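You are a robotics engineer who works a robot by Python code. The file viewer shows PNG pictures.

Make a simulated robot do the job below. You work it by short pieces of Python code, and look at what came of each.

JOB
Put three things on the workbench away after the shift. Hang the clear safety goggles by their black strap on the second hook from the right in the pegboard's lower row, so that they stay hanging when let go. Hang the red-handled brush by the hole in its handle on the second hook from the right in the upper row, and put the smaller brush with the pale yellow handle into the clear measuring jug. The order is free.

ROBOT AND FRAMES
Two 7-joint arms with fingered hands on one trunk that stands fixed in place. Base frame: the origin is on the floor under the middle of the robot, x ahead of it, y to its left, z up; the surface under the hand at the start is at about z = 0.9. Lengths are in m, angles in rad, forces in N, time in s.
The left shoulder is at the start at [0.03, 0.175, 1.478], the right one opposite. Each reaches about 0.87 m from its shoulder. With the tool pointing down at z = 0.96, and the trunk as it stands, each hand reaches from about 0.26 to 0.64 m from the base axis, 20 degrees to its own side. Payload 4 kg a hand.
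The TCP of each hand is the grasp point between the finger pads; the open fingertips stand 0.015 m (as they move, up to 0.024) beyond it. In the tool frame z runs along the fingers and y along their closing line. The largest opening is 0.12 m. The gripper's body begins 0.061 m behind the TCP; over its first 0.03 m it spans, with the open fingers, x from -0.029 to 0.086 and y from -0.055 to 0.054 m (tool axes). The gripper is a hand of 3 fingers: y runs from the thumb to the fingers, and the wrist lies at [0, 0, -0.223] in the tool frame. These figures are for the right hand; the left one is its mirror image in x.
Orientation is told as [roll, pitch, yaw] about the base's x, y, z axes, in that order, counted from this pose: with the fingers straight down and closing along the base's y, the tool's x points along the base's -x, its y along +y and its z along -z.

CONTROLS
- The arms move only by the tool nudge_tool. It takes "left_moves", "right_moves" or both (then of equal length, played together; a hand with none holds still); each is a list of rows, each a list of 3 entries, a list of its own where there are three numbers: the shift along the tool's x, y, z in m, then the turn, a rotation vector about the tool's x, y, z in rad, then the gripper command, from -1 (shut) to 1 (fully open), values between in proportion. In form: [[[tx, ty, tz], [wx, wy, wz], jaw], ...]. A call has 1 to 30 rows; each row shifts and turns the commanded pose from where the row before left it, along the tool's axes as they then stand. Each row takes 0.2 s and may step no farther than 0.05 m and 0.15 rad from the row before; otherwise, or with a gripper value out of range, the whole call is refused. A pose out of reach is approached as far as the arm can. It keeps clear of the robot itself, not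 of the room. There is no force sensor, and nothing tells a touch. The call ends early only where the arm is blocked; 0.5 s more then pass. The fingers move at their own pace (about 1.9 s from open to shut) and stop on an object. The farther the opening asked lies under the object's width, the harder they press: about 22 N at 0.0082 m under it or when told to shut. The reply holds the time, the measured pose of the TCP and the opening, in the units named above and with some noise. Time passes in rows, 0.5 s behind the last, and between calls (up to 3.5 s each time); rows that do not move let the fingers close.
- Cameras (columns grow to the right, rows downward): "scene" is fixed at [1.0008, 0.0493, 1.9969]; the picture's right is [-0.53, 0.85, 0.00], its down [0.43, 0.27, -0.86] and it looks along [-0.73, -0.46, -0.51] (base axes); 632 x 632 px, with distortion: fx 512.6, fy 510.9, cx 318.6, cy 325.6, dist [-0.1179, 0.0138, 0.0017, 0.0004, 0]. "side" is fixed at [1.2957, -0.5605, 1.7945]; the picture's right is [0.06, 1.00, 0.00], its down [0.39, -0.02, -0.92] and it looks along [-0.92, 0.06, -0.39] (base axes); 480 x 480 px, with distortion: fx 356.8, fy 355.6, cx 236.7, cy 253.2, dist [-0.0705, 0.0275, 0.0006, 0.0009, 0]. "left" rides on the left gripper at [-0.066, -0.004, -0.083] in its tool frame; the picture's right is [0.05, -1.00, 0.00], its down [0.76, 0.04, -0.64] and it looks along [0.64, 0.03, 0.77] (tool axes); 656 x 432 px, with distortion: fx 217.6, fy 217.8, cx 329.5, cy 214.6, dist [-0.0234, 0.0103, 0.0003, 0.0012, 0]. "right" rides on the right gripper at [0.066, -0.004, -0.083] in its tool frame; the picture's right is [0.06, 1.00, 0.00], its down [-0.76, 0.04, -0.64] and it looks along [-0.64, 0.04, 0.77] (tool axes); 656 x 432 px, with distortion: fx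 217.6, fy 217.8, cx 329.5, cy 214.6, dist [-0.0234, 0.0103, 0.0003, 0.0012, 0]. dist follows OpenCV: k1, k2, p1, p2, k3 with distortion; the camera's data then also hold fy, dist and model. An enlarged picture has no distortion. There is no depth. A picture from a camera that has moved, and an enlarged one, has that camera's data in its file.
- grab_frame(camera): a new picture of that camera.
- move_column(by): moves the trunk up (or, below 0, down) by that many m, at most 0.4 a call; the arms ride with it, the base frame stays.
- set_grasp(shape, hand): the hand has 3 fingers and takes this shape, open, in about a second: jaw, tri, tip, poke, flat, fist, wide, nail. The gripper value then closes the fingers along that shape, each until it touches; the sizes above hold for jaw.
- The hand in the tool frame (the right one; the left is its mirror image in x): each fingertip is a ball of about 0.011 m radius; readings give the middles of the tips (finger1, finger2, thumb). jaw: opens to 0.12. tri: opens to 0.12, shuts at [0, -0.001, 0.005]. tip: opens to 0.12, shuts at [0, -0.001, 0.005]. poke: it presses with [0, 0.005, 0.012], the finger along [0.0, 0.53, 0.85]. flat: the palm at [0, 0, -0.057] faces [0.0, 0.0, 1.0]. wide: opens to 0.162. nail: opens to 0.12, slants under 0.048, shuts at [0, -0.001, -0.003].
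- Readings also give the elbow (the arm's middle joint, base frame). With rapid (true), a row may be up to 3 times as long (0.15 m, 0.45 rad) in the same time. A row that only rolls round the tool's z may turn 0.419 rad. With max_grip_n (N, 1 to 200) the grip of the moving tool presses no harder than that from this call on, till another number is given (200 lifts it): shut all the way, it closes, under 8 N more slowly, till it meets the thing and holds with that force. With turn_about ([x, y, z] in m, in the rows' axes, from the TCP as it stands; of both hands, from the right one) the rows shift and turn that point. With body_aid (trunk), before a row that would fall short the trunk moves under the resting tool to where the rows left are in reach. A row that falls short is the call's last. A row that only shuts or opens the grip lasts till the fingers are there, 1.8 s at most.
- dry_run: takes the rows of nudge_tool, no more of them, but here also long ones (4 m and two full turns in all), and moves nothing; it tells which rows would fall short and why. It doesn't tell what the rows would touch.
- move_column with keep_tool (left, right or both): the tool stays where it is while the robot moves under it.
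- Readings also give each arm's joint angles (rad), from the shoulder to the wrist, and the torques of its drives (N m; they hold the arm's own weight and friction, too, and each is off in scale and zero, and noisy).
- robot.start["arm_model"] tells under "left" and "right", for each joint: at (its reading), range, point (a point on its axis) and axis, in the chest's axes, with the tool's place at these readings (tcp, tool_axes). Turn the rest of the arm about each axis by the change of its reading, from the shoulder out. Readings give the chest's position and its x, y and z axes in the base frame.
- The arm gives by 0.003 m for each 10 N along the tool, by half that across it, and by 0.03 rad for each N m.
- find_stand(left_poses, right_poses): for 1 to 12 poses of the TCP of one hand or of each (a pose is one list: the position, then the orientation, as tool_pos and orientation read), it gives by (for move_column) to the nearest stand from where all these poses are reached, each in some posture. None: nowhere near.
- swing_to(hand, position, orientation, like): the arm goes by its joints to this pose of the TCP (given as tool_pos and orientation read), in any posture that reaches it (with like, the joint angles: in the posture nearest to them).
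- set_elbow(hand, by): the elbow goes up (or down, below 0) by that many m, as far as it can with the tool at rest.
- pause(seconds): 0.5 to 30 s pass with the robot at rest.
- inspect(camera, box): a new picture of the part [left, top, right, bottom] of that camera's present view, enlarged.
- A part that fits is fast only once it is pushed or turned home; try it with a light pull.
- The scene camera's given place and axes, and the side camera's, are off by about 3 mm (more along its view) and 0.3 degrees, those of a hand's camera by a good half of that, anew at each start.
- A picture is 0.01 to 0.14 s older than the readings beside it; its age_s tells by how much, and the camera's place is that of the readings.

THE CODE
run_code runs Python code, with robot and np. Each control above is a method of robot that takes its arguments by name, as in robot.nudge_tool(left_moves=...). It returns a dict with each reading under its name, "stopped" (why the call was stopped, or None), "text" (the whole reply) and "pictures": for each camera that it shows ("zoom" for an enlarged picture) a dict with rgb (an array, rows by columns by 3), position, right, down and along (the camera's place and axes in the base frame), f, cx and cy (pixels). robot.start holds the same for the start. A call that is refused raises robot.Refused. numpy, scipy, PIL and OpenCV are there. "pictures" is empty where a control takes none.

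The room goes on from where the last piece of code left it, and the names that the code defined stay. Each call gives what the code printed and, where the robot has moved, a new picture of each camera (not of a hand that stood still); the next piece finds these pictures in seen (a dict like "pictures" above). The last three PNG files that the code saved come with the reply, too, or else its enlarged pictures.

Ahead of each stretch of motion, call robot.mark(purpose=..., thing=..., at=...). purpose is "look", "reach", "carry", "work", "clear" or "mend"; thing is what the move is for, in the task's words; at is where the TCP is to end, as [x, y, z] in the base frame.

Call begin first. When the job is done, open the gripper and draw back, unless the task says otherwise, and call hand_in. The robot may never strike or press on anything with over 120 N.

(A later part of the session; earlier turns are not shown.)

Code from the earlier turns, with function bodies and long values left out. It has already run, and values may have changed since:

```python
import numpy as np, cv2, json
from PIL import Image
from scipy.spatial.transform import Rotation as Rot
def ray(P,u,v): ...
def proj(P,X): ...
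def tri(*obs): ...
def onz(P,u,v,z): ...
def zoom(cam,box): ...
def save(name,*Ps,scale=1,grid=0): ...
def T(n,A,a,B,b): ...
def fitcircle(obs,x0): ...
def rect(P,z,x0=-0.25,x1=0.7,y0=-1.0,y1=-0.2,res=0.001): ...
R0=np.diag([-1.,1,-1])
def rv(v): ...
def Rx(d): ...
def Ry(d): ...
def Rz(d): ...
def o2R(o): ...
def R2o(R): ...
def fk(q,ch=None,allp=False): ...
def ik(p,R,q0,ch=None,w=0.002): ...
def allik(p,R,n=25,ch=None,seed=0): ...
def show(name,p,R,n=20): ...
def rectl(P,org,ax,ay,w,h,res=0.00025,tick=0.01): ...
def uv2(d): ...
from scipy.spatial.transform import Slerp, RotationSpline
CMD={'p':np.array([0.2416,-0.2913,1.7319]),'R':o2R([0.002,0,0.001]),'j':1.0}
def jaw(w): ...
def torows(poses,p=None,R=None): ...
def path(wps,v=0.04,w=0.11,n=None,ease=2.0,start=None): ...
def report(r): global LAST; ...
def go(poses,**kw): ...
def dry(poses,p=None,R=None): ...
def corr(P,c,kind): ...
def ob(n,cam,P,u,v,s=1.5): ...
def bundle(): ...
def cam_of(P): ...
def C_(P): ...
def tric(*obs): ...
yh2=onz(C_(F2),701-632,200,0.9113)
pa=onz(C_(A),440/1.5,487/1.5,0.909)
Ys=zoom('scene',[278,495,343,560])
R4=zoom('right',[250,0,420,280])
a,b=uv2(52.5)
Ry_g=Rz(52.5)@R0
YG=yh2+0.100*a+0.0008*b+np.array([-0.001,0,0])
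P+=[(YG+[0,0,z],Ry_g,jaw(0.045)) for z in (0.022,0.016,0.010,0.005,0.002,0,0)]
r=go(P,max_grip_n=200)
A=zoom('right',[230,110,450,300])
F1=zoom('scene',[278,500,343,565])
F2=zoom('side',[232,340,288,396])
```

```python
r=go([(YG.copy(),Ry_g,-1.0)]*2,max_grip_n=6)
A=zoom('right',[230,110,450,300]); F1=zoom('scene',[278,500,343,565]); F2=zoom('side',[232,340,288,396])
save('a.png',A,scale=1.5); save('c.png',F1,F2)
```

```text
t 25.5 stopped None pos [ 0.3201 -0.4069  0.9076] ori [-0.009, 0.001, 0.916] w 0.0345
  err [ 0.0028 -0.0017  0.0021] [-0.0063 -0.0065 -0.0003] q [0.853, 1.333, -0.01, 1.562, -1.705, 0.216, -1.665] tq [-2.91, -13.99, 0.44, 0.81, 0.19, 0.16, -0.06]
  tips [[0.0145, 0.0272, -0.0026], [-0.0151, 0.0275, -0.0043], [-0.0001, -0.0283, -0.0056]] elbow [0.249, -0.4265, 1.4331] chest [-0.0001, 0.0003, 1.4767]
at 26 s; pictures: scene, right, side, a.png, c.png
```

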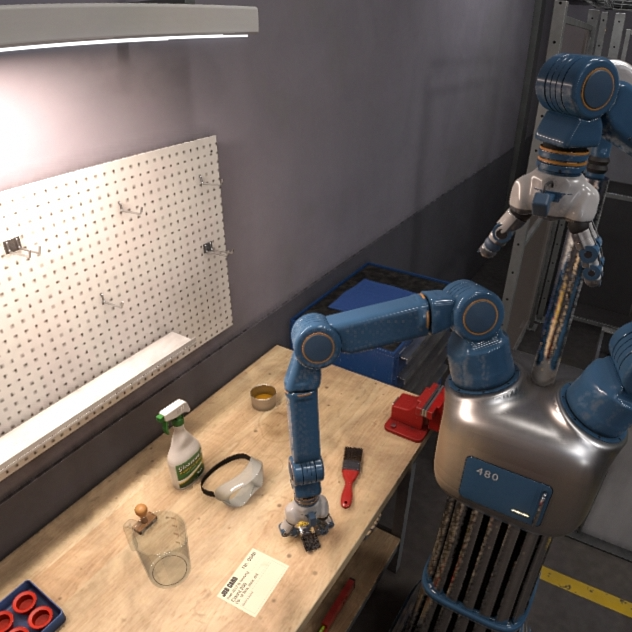

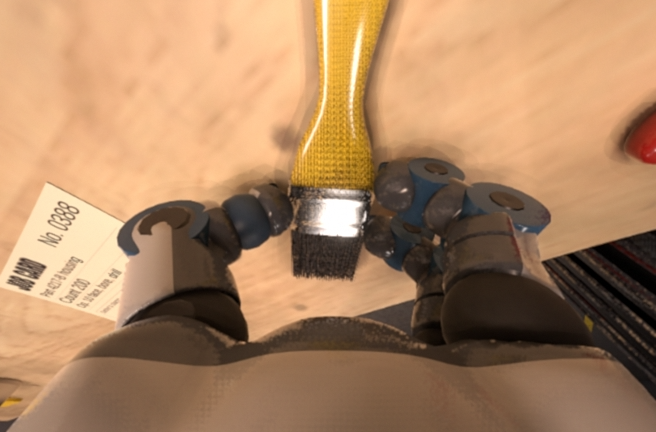

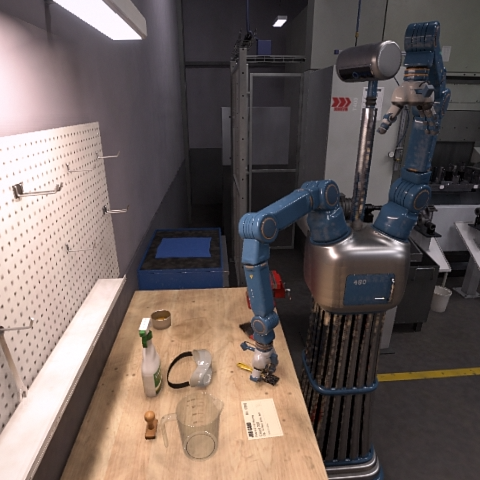

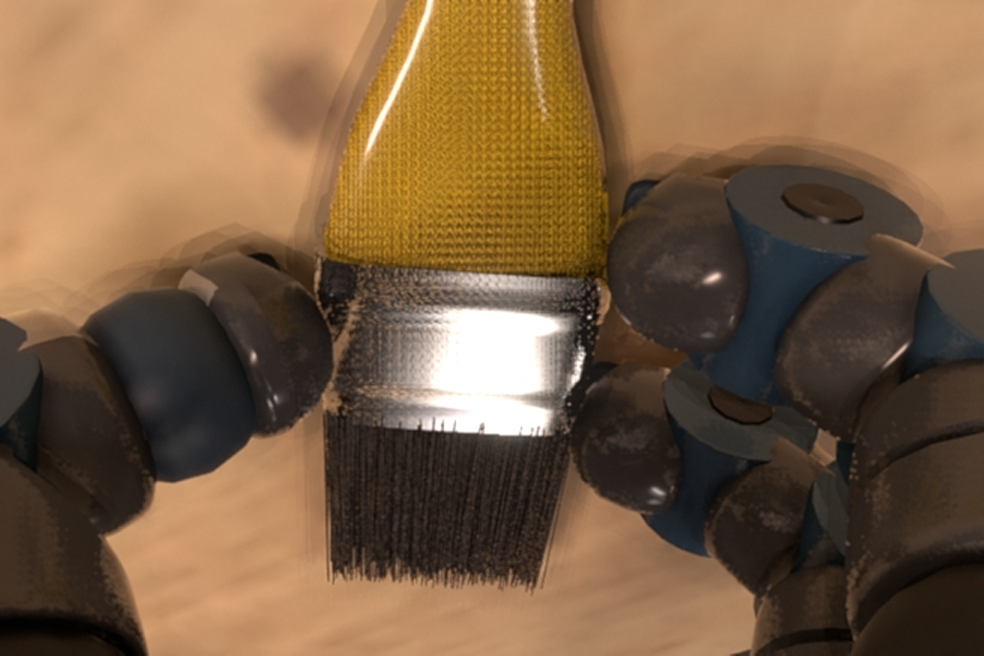

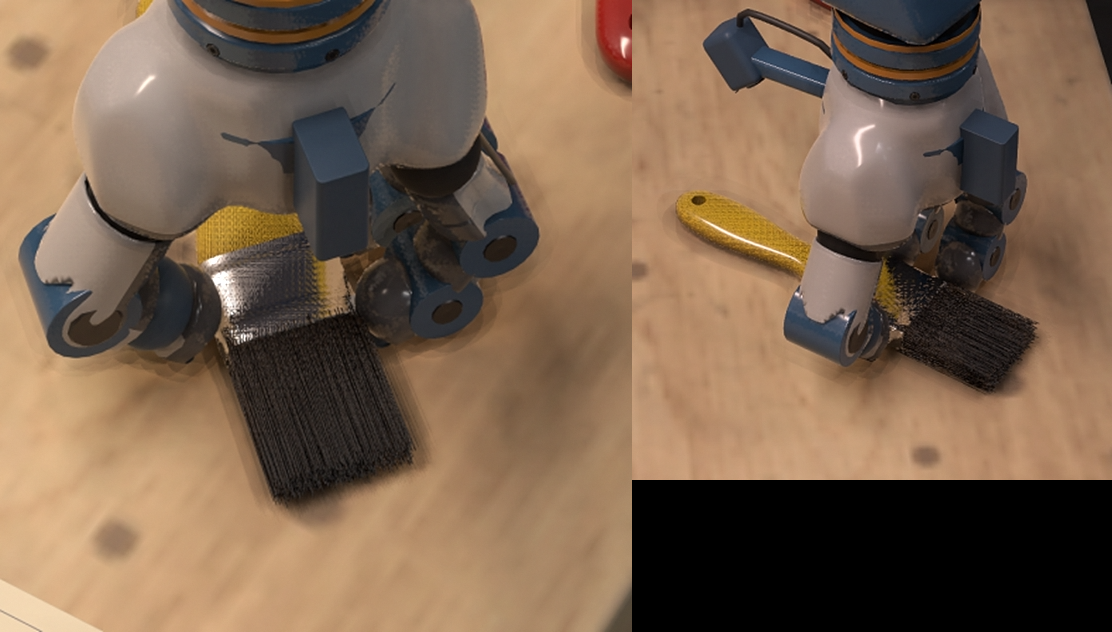

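```python
robot.mark(purpose='carry',thing='smaller brush with the pale yellow handle',at=[0.60,-0.627,1.07])
P=[(YG+[0,0,z],Ry_g,-1.0) for z in (0.003,0.007,0.013,0.021,0.028,0.033)]
r=go(P)
A=zoom('right',[230,110,450,300]); F1=zoom('scene',[278,490,343,555]); F2=zoom('side',[232,335,288,391])
save('a.png',A,scale=1.5); save('c.png',F1,F2)
```

```text
t 27.2 stopped None pos [ 0.3186 -0.4061  0.939 ] ori [0.001, -0.001, 0.917] w 0.0144
  err [ 0.0013 -0.0009  0.0005] [0.0014 0.0002 0.0007] q [0.853, 1.25, 0.009, 1.656, -1.707, 0.239, -1.662] tq [-4.31, -18.24, 1.14, -0.71, 0.08, 0.01, -0.06]
  tips [[0.0145, 0.0182, -0.0023], [-0.0145, 0.0178, -0.0037], [0.0002, -0.0195, -0.0058]] elbow [0.2451, -0.4328, 1.4583] chest [-0.0003, -0.0005, 1.4787]
at 28 s; pictures: scene, right, side, a.png, c.png
```

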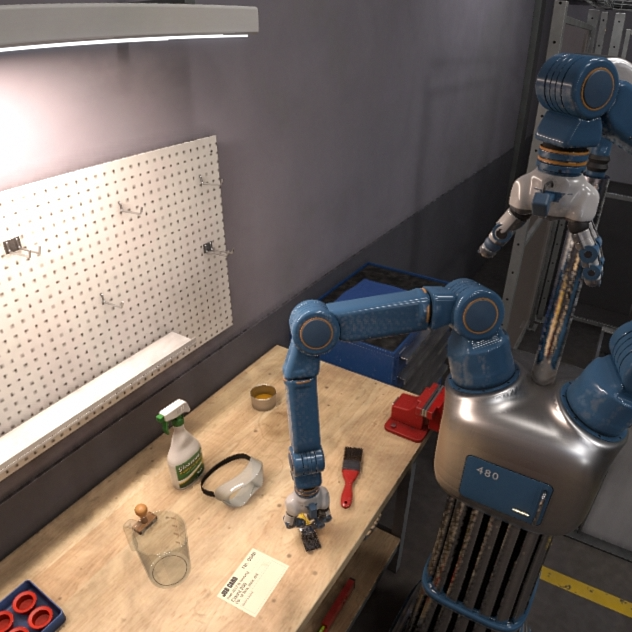

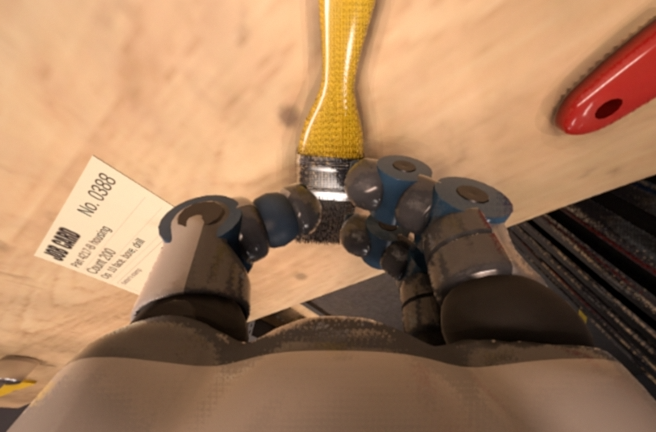

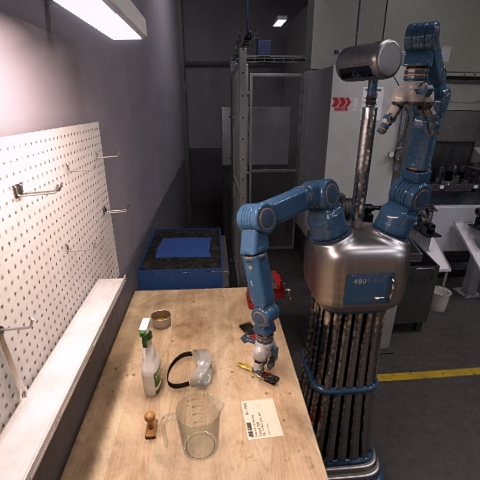

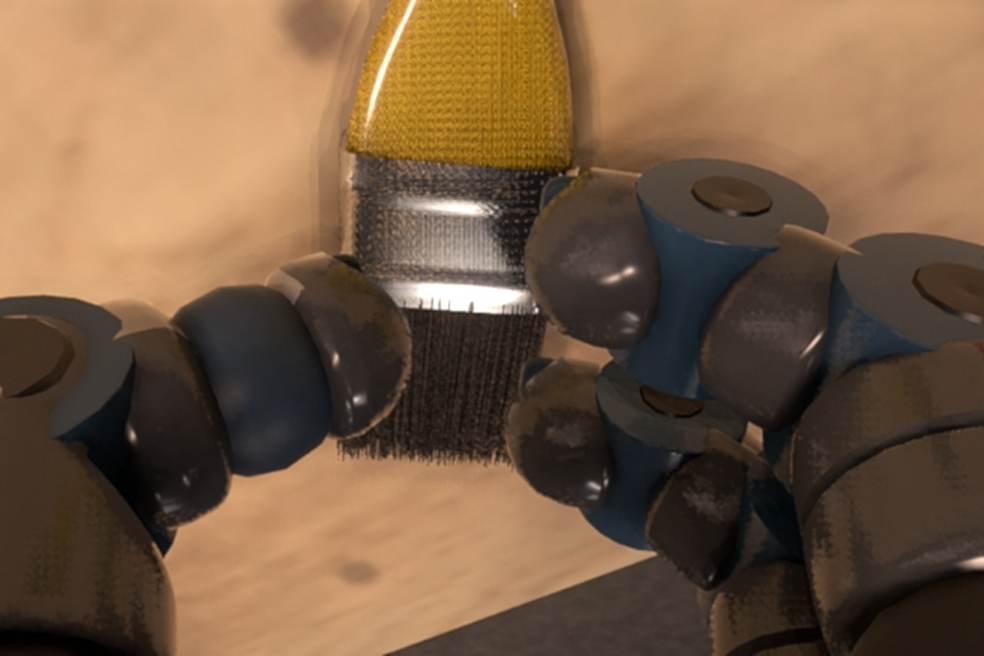

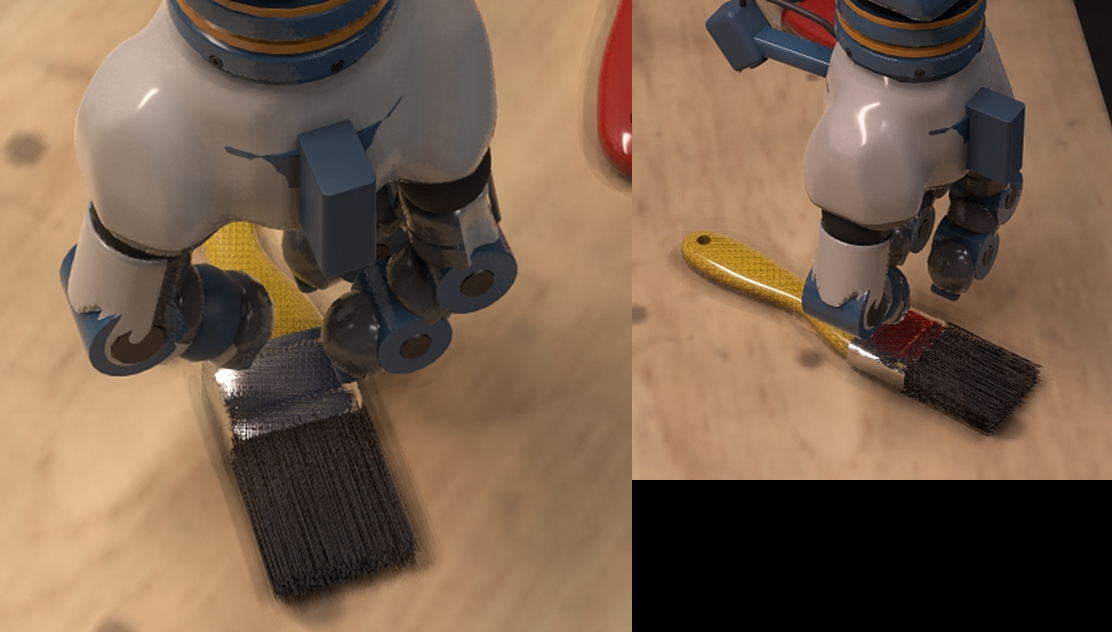

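```python
yh3=onz(C_(F2),704-632,240,0.9113); print(yh3)
R4=zoom('right',[250,0,420,280])
Image.fromarray(np.vstack([rectl(C_(P),[yh3[0],yh3[1],0.9125],*uv2(51.5),(-0.02,0.18),(-0.03,0.03),res=0.0002) for P in (F1,F2,R4)])).save('a.png')
F3=zoom('side',[245,340,275,370]); F4=zoom('scene',[283,500,333,550]); save('b.png',F4,F3)
```

```text
[ 0.2563 -0.4835  0.9113]
at 28 s; pictures: a.png, b.png
```

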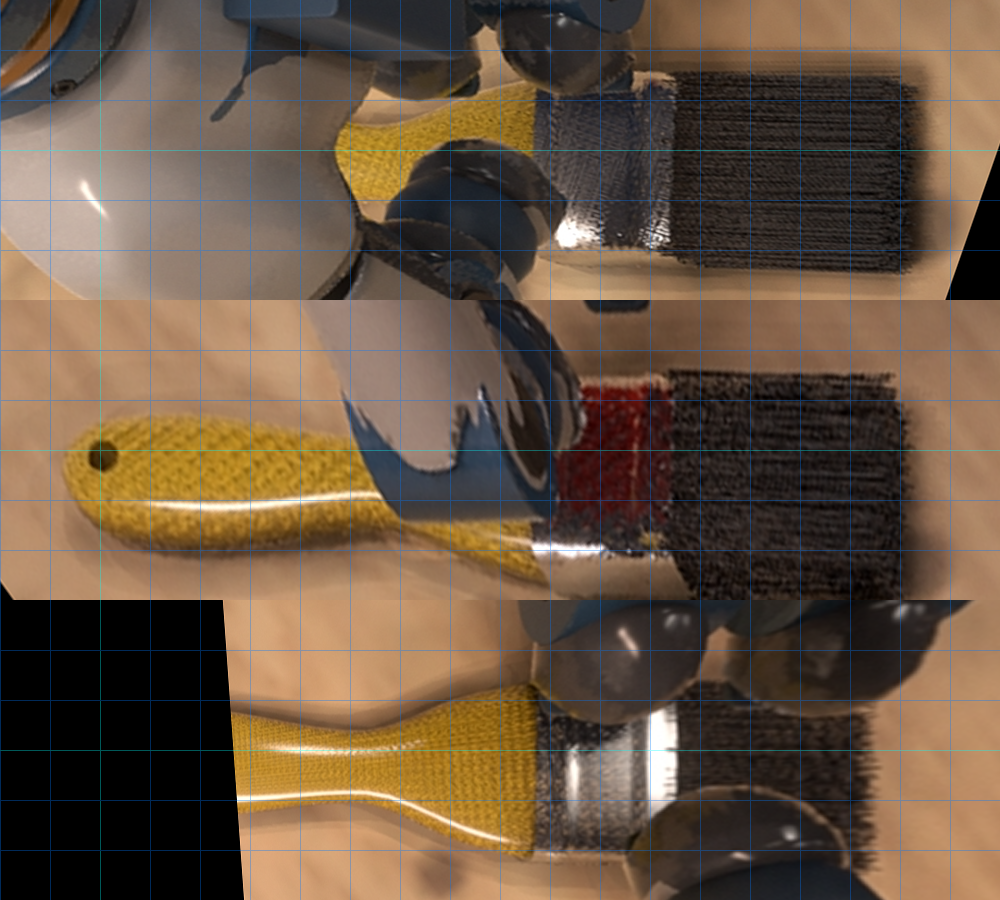

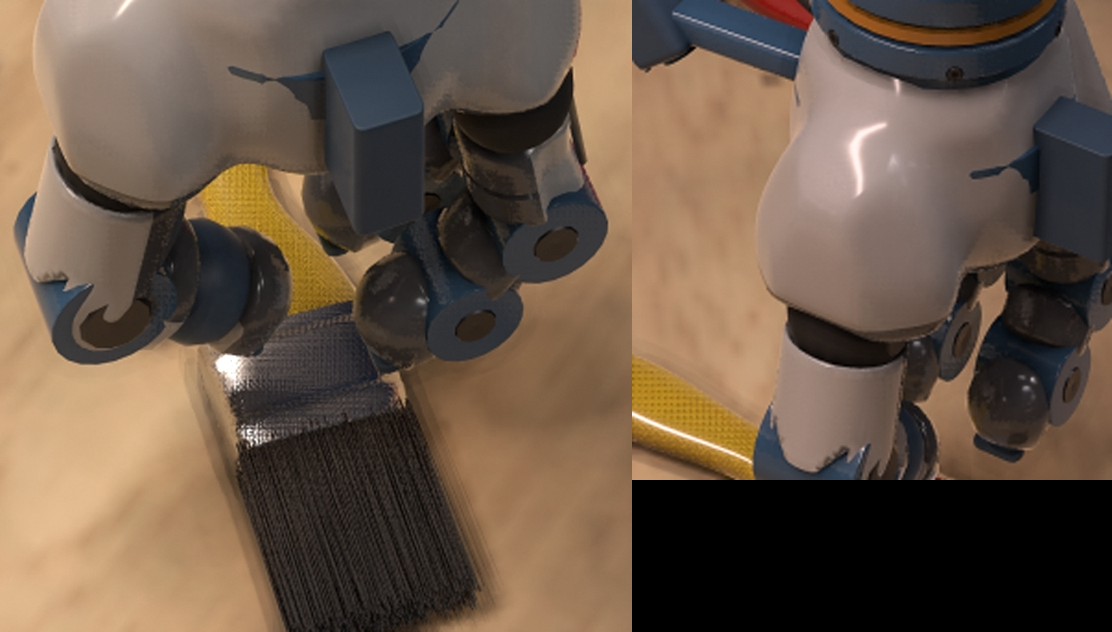

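```python
a,b=uv2(51.5); c=yh3+0.100*a-0.004*b
a,b=uv2(50.2); Ry_g=Rz(50.2)@R0
YG=c+0.0008*b+np.array([-0.001,0.0005,0]); YG[2]=0.9076; print(YG)
robot.mark(purpose='mend',thing='smaller brush with the pale yellow handle',at=YG.round(4).tolist())
P=path([(YG+[0,0,0.026],Ry_g,jaw(0.045))],n=3)
P=[(p,R,jaw(0.045)) for p,R,j in P]
P+=[(YG+[0,0,z],Ry_g,jaw(0.045)) for z in (0.022,0.016,0.010,0.005,0.002,0,0)]
r=go(P,max_grip_n=200)
r=go([(YG.copy(),Ry_g,jaw(0.030))]*3)
A=zoom('right',[230,110,450,300]); F1=zoom('scene',[278,500,343,565]); F2=zoom('side',[232,340,288,396])
save('a.png',A,scale=1.5); save('c.png',F1,F2)
```

```text
[ 0.32006727 -0.40671716  0.9076    ]
t 29.7 stopped None pos [ 0.3218 -0.4069  0.9101] ori [-0.003, 0.002, 0.876] w 0.0438
  err [ 0.0017 -0.0002  0.0025] [-0.0035 -0.001  -0.0002] q [0.86, 1.342, 0.003, 1.541, -1.639, 0.23, -1.698] tq [-4.25, -16.71, 0.9, -0.62, -0.03, -0.07, -0.02]
  tips [[0.0145, 0.0326, -0.0031], [-0.0149, 0.0319, -0.0038], [0.0003, -0.0331, -0.0048]] elbow [0.2461, -0.4268, 1.4328] chest [-0.0007, 0.0018, 1.4783]
t 31.2 stopped None pos [ 0.3201 -0.4062  0.9073] ori [-0.001, 0.002, 0.876] w 0.0334
  err [ 0.      0.0005 -0.0003] [-0.0022  0.0005 -0.0002] q [0.86, 1.342, 0.003, 1.545, -1.642, 0.229, -1.695] tq [-3.98, -18.23, 0.96, -0.11, 0.0, 0.03, -0.01]
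  tips [[0.0146, 0.0275, -0.0041], [-0.0157, 0.0261, -0.0042], [0.0004, -0.028, -0.0053]] elbow [0.2491, -0.4252, 1.4297] chest [-0.0003, 0.0014, 1.4783]
at 31 s; pictures: scene, right, side, a.png, c.png
```

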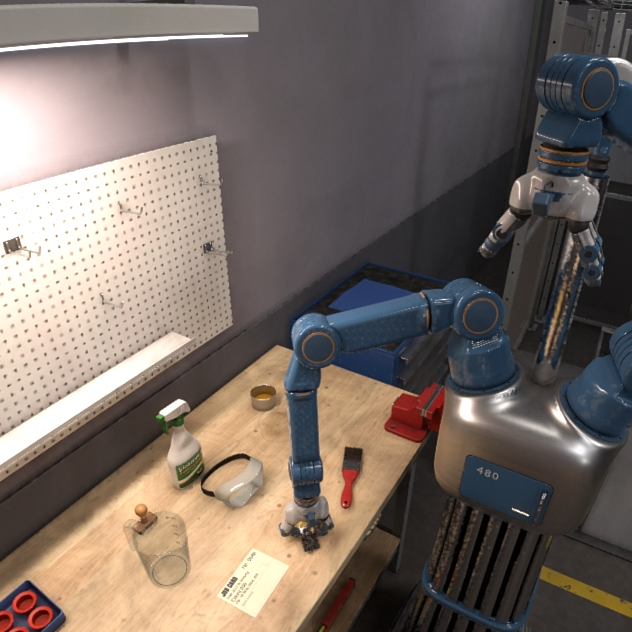

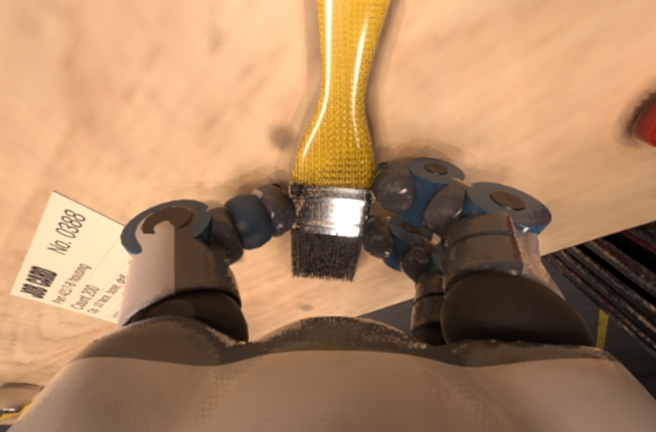

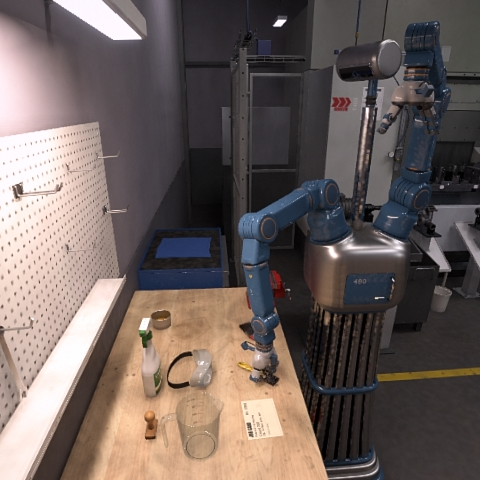

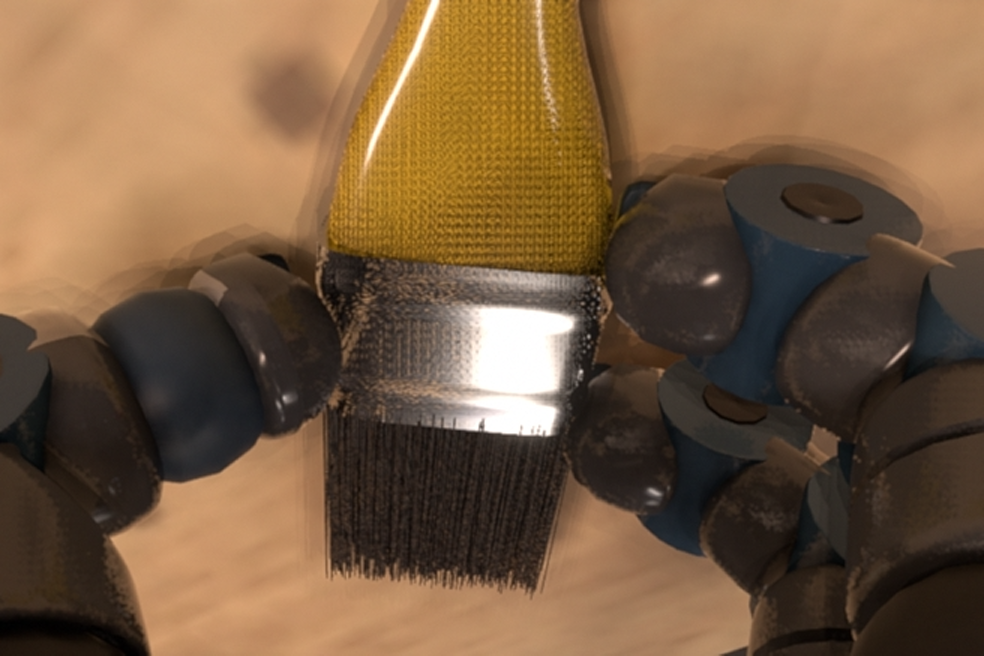

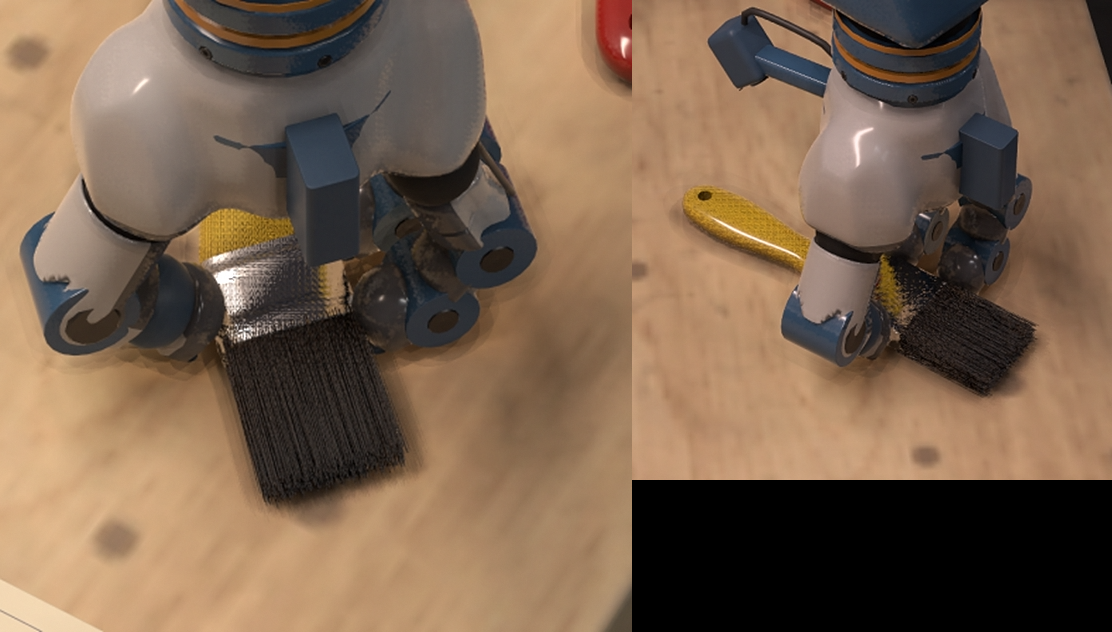

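```python
robot.mark(purpose='carry',thing='smaller brush with the pale yellow handle',at=[0.60,-0.627,1.07])
j=jaw(0.030)
P=[(YG+[0,0,z],Ry_g,j) for z in (0.001,0.003,0.006,0.009,0.011)]
r=go(P)
A=zoom('right',[230,110,450,300]); F1=zoom('scene',[278,500,343,565]); F2=zoom('side',[232,340,288,396])
save('a.png',A,scale=1.5); save('c.png',F1,F2)
```

```text
t 32.6 stopped None pos [ 0.3212 -0.4076  0.9188] ori [0.002, 0.002, 0.877] w 0.029
  err [ 0.0011 -0.0009  0.0002] [-0.0003  0.0028  0.0008] q [0.855, 1.311, 0.002, 1.58, -1.644, 0.23, -1.686] tq [-4.47, -19.18, 1.26, -0.36, 0.07, 0.11, -0.06]
  tips [[0.0153, 0.0234, -0.0038], [-0.0148, 0.0242, -0.0043], [-0.0006, -0.0257, -0.0053]] elbow [0.2469, -0.4277, 1.444] chest [-0.0004, 0.0013, 1.4783]
at 33 s; pictures: scene, right, side, a.png, c.png
```

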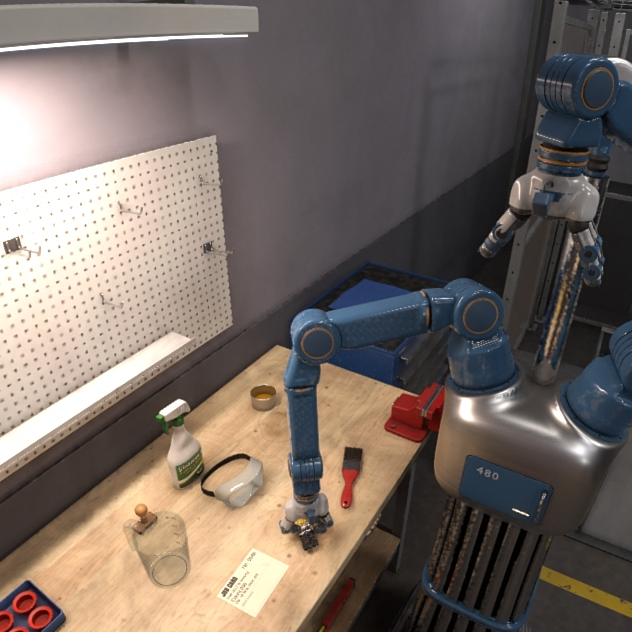

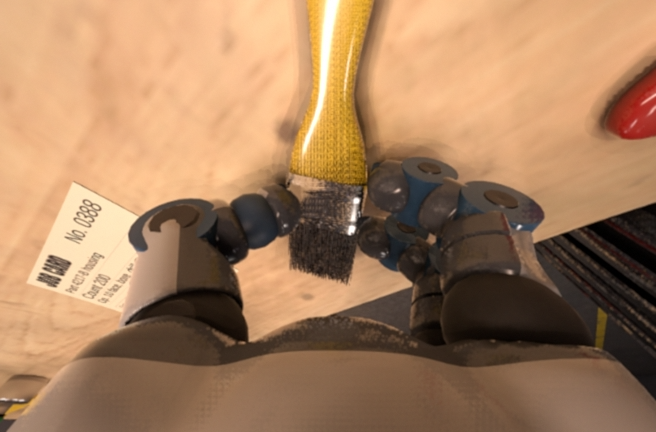

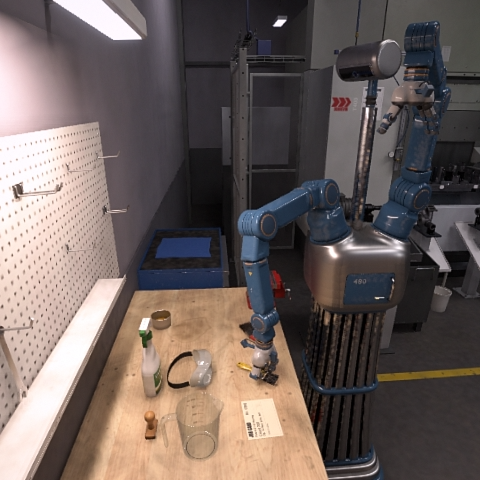

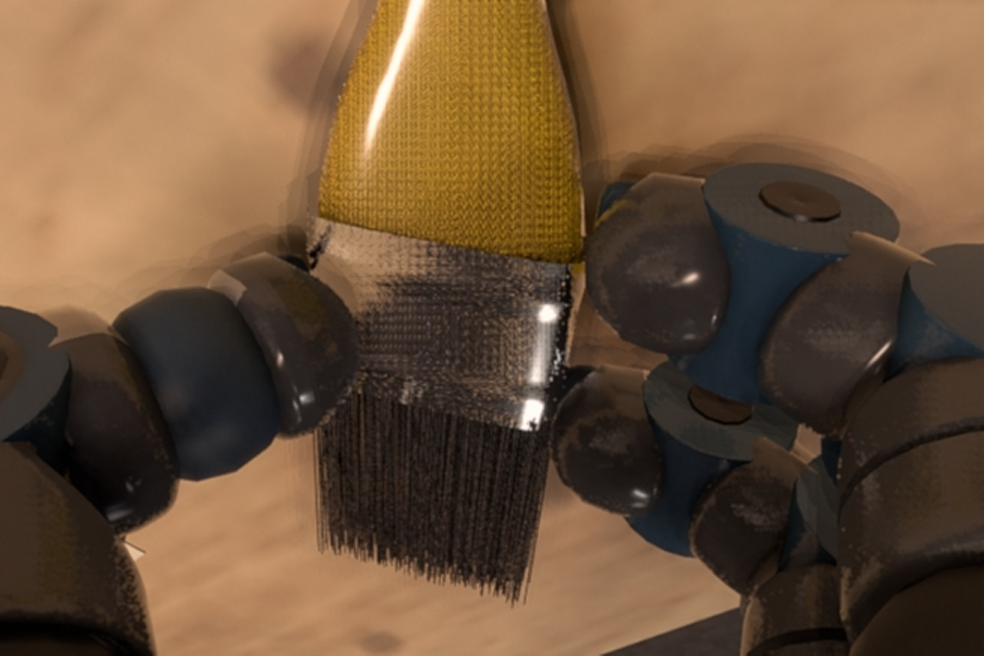

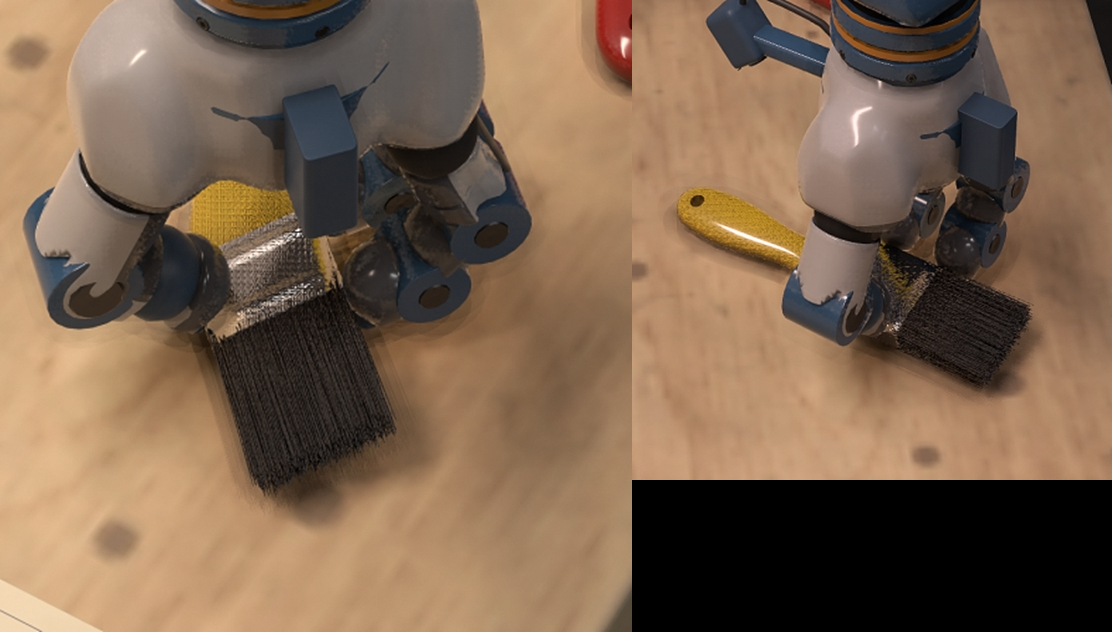

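```python
pt=np.array(LAST['right_tool_pos']); Rt=o2R(LAST['right_orientation'])
def tl(X): return (Rt.T@(np.array(X)-pt)).round(4)
for n,o in [('brL',[(F1,256,486),(F2,985-632,378),(A,324/1.5,548/1.5)]),('brR',[(F1,394,427),(F2,1031-632,310),(A,520/1.5,596/1.5)]),
  ('ferR-br',[(F1,330,286),(F2,932-632,268),(A,536/1.5,431/1.5)]),('ferR-h',[(F1,297,213),(A,570/1.5,265/1.5)])]:
    X,e=tric(*o); print(n,X,tl(X),e)
print('hole',onz(C_(F2),697-632,201,0.912))
# bench front edge
E1=zoom('scene',[330,440,430,600]); E2=zoom('side',[260,320,340,450]); save('a.png',E1,E2)
for x in (0.1,0.2,0.3,0.4):
    print(x,[ (proj(C_(E1),[x,y,0.9])[0].round(),proj(C_(E2),[x,y,0.9])[0].round()+[E1['rgb'].shape[1],0]) for y in (-0.29,-0.28)])
```

```text
brL [ 0.376  -0.3786  0.9152] [-0.0573 -0.0236  0.0034] [0.0007, 0.0007, 0.0002]
brR [ 0.3478 -0.3549  0.9236] [-0.0575  0.0133 -0.0049] [0.0008, 0.0009, 0.0004]
ferR-br [ 0.3217 -0.3914  0.9249] [-0.0128  0.01   -0.0061] [0.0009, 0.0016, 0.0012]
ferR-h [ 0.3049 -0.4107  0.9224] [ 0.0128  0.0106 -0.0036] [0.0016, 0.0016]
hole [ 0.2594 -0.4869  0.912 ]
0.1 [(array([338., 207.]), array([813.,  65.])), (array([351., 213.]), array([821.,  64.]))]
0.2 [(array([275., 305.]), array([830., 121.])), (array([288., 312.]), array([839., 121.]))]
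0.3 [(array([205., 416.]), array([850., 186.])), (array([218., 423.]), array([859., 186.]))]
0.4 [(array([125., 539.]), array([872., 261.])), (array([139., 548.]), array([883., 260.]))]
at 33 s; pictures: a.png
```

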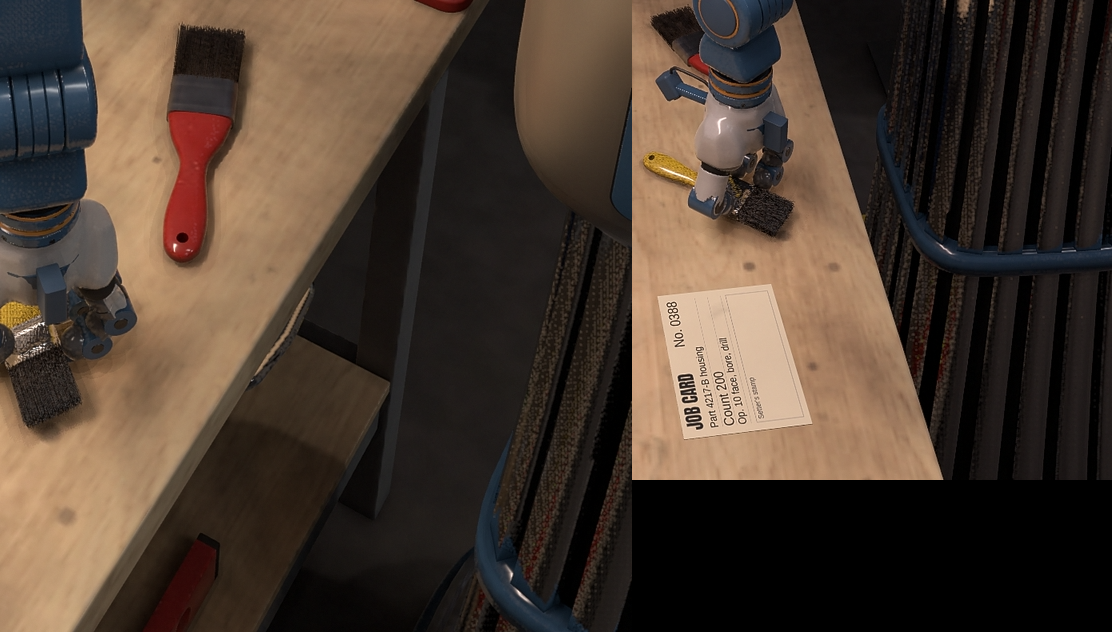

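```python
j=jaw(0.0265)
P=[(YG+[0,0,z],Ry_g,j) for z in (0.011,0.013,0.017,0.023,0.029,0.034,0.036)]
r=go(P)
A2=zoom('right',[230,110,450,300]); F1=zoom('scene',[278,490,343,555]); F2=zoom('side',[232,335,288,391])
save('a.png',A2,scale=1.5); save('c.png',F1,F2)
```

```text
t 34.5 stopped None pos [ 0.3204 -0.407   0.944 ] ori [0.002, 0.002, 0.877] w 0.0276
  err [ 0.0003 -0.0003  0.0004] [-0.0003  0.0028  0.0008] q [0.852, 1.229, 0.017, 1.669, -1.669, 0.246, -1.66] tq [-4.27, -18.53, 1.25, -0.71, 0.08, 0.05, -0.07]
  tips [[0.0153, 0.0234, -0.0038], [-0.016, 0.0244, -0.003], [-0.0006, -0.0257, -0.0053]] elbow [0.2469, -0.4296, 1.4677] chest [-0.0004, 0.0005, 1.4771]
at 34 s; pictures: scene, right, side, a.png, c.png
```

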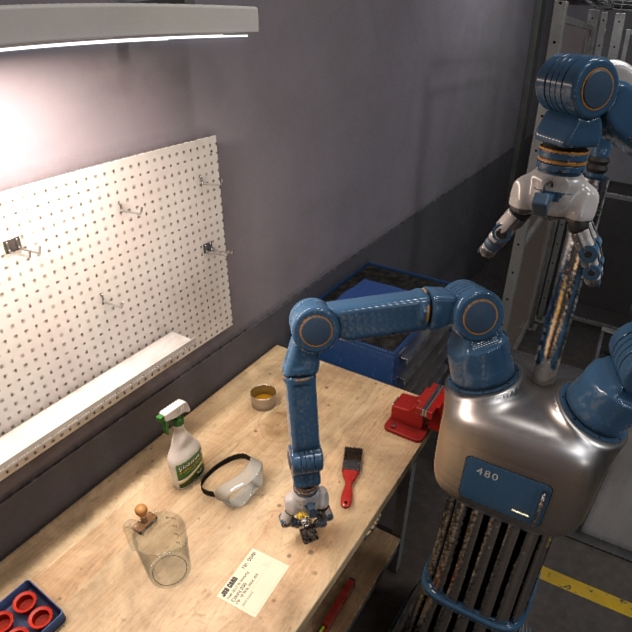

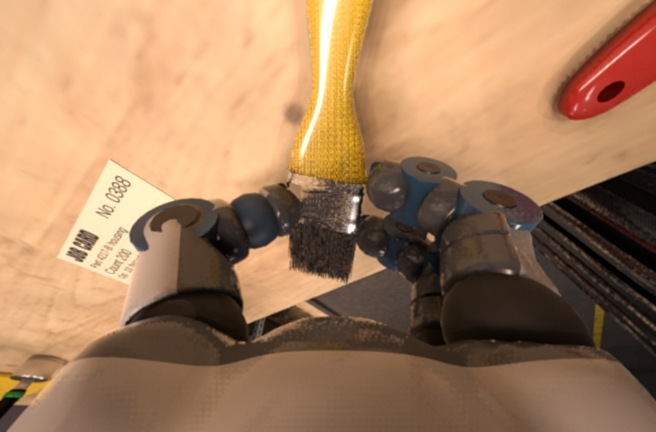

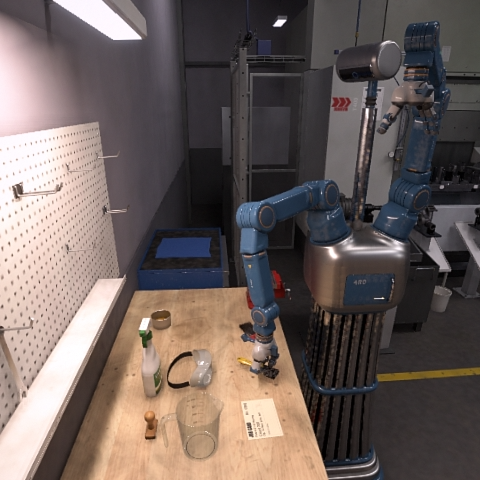

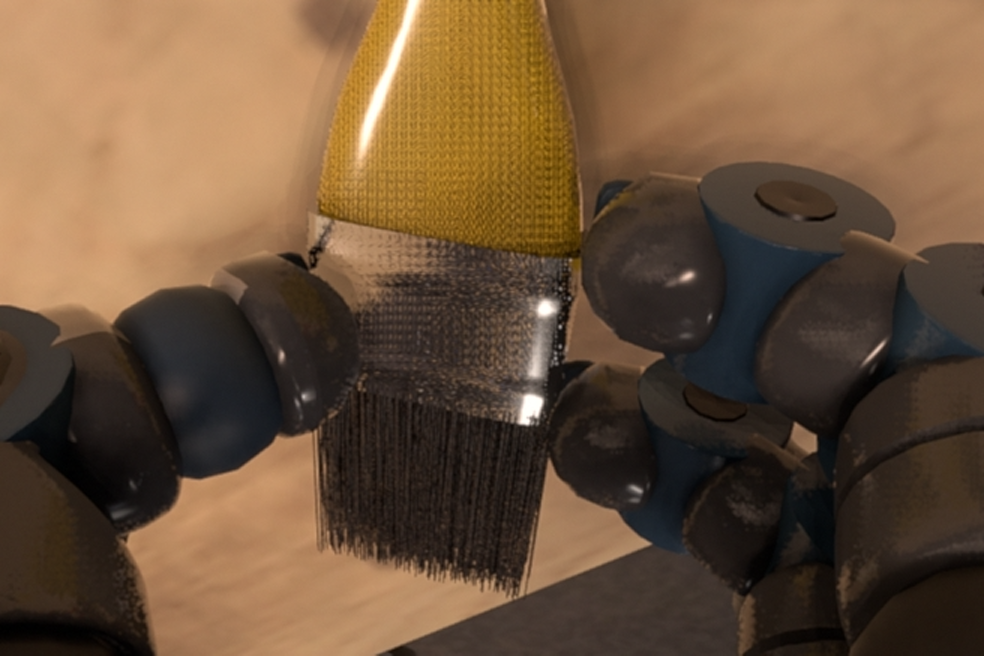

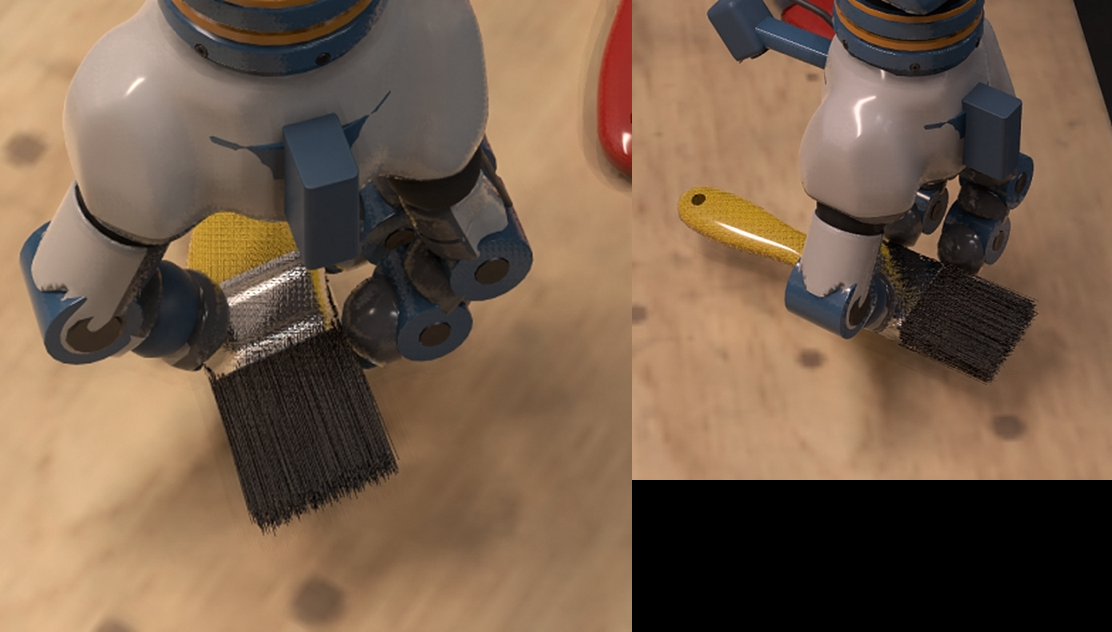

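```python
JC=np.array([0.589,-0.620]); RIM=1.0455
Rj=Rz(-35)@Ry(-70)@R0; fw=uv2(-35)[0]
def sl(Ra,Rb,t): return Slerp([0,1],Rot.from_matrix([Ra,Rb]))(t).as_matrix()
PJ=np.r_[JC,1.079]+0.018*fw+0.003*uv2(-35)[1]
j=CMD['j']
PY=path([([0.345,-0.425,1.04],sl(CMD['R'],Rj,0.17),j),([0.50,-0.545,1.185],sl(CMD['R'],Rj,0.80),j),(PJ+[-0.006,0.004,0.108],Rj,j),(PJ+[0,0,0.06],Rj,j),(PJ+[0,0,0.012],Rj,j)],v=0.032,w=0.10,ease=3)
for p,R,_ in PY:
    h=p+R@[0.108,-0.003,0.012]; c=p+R@[0.08,-0.004,-0.075]
    print(p.round(3),'handle z %.3f r %.3f'%(h[2],np.linalg.norm(h[:2]-JC)),'cam z %.3f r %.3f'%(c[2],np.linalg.norm(c[:2]-JC)))
r=dry(PY[:30])
```

```text
[ 0.321 -0.407  0.949] handle z 0.936 r 0.359 cam z 1.023 r 0.351
[ 0.324 -0.41   0.964] handle z 0.948 r 0.358 cam z 1.036 r 0.351
[ 0.329 -0.413  0.989] handle z 0.969 r 0.356 cam z 1.058 r 0.352
[ 0.337 -0.419  1.018] handle z 0.993 r 0.352 cam z 1.082 r 0.352
[ 0.346 -0.425  1.041] handle z 1.010 r 0.346 cam z 1.100 r 0.350
[ 0.355 -0.433  1.06 ] handle z 1.022 r 0.339 cam z 1.113 r 0.347
[ 0.365 -0.44   1.078] handle z 1.034 r 0.330 cam z 1.124 r 0.343
[ 0.375 -0.448  1.095] handle z 1.045 r 0.320 cam z 1.134 r 0.338
[ 0.386 -0.456  1.111] handle z 1.055 r 0.309 cam z 1.144 r 0.331
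[ 0.398 -0.465  1.126] handle z 1.064 r 0.296 cam z 1.151 r 0.323
[ 0.41  -0.475  1.14 ] handle z 1.072 r 0.281 cam z 1.158 r 0.313
[ 0.424 -0.485  1.153] handle z 1.079 r 0.265 cam z 1.163 r 0.302
[ 0.437 -0.496  1.163] handle z 1.085 r 0.247 cam z 1.166 r 0.289
[ 0.452 -0.507  1.172] handle z 1.088 r 0.227 cam z 1.167 r 0.273
[ 0.468 -0.52   1.179] handle z 1.090 r 0.205 cam z 1.166 r 0.256
[ 0.484 -0.532  1.183] handle z 1.091 r 0.182 cam z 1.163 r 0.237
[ 0.501 -0.546  1.185] handle z 1.089 r 0.156 cam z 1.158 r 0.216
[ 0.525 -0.565  1.186] handle z 1.087 r 0.123 cam z 1.153 r 0.186
[ 0.549 -0.584  1.186] handle z 1.085 r 0.089 cam z 1.149 r 0.154
[ 0.574 -0.604  1.187] handle z 1.084 r 0.055 cam z 1.145 r 0.122
[ 0.595 -0.621  1.187] handle z 1.082 r 0.022 cam z 1.139 r 0.093
[ 0.604 -0.627  1.169] handle z 1.063 r 0.010 cam z 1.119 r 0.082
[ 0.605 -0.628  1.138] handle z 1.032 r 0.008 cam z 1.088 r 0.080
[ 0.605 -0.628  1.112] handle z 1.006 r 0.008 cam z 1.062 r 0.080
[ 0.605 -0.628  1.096] handle z 0.991 r 0.008 cam z 1.047 r 0.080
[ 0.605 -0.628  1.091] handle z 0.985 r 0.008 cam z 1.041 r 0.080
26 every row is in reach
right fingertips at the last pose, as now bent (base frame): [[0.612, -0.603, 1.079], [0.621, -0.61, 1.107], [0.587, -0.647, 1.094]]
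at 34 s; pictures: scene, side
```

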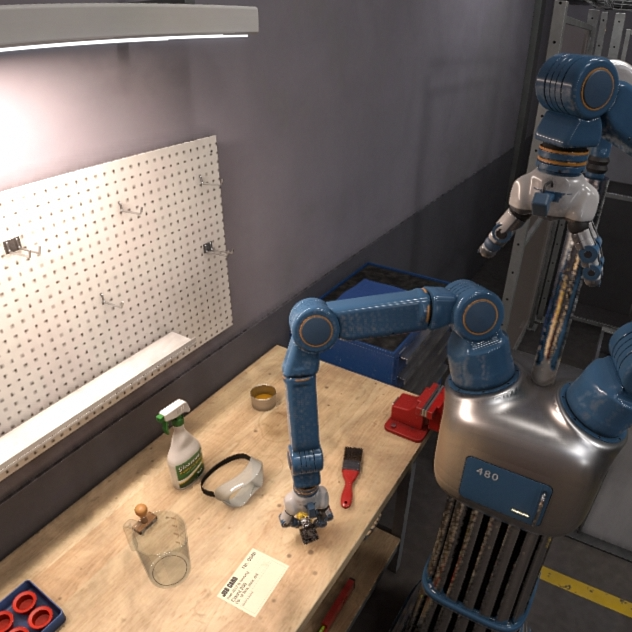

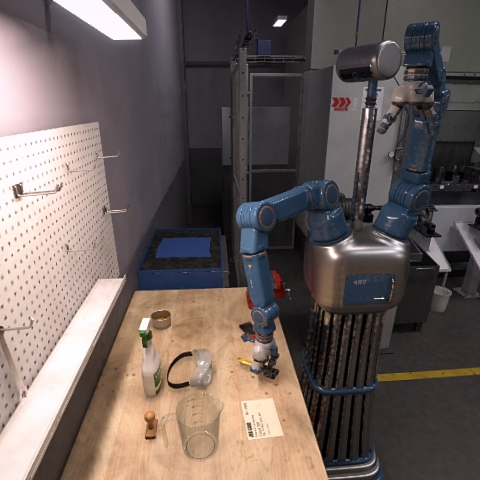

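```python
robot.mark(purpose='carry',thing='smaller brush with the pale yellow handle',at=PJ.round(4).tolist())
PY=path([([0.345,-0.425,1.04],sl(CMD['R'],Rj,0.17),j),([0.50,-0.545,1.185],sl(CMD['R'],Rj,0.80),j),(PJ+[-0.014,0.010,0.104],Rj,j),(PJ+[0,0,0.06],Rj,j),(PJ+[0,0,0.010],Rj,j)],v=0.026,w=0.09,ease=3)
print(len(PY))
r=go(PY)
F1=zoom('scene',[100,460,230,590]); F2=zoom('side',[150,350,265,465])
save('c.png',F1,F2)
```

```text
29
t 41.4 stopped None pos [ 0.605  -0.6277  1.0918] ori [0.001, -1.219, -0.607] w 0.0275
  err [-0.0005  0.0002  0.0028] [0.0018 0.002  0.0048] q [0.663, 1.466, -0.333, 0.89, -0.108, -0.658, -1.447] tq [-5.79, -23.45, -0.17, -4.98, 0.03, -0.96, 0.0]
  tips [[0.0148, 0.0246, -0.0032], [-0.0143, 0.0238, -0.0045], [-0.0006, -0.0257, -0.0053]] elbow [0.287, -0.3789, 1.405] chest [0.0, -0.0004, 1.4792]
at 41 s; pictures: scene, right, side, c.png
```

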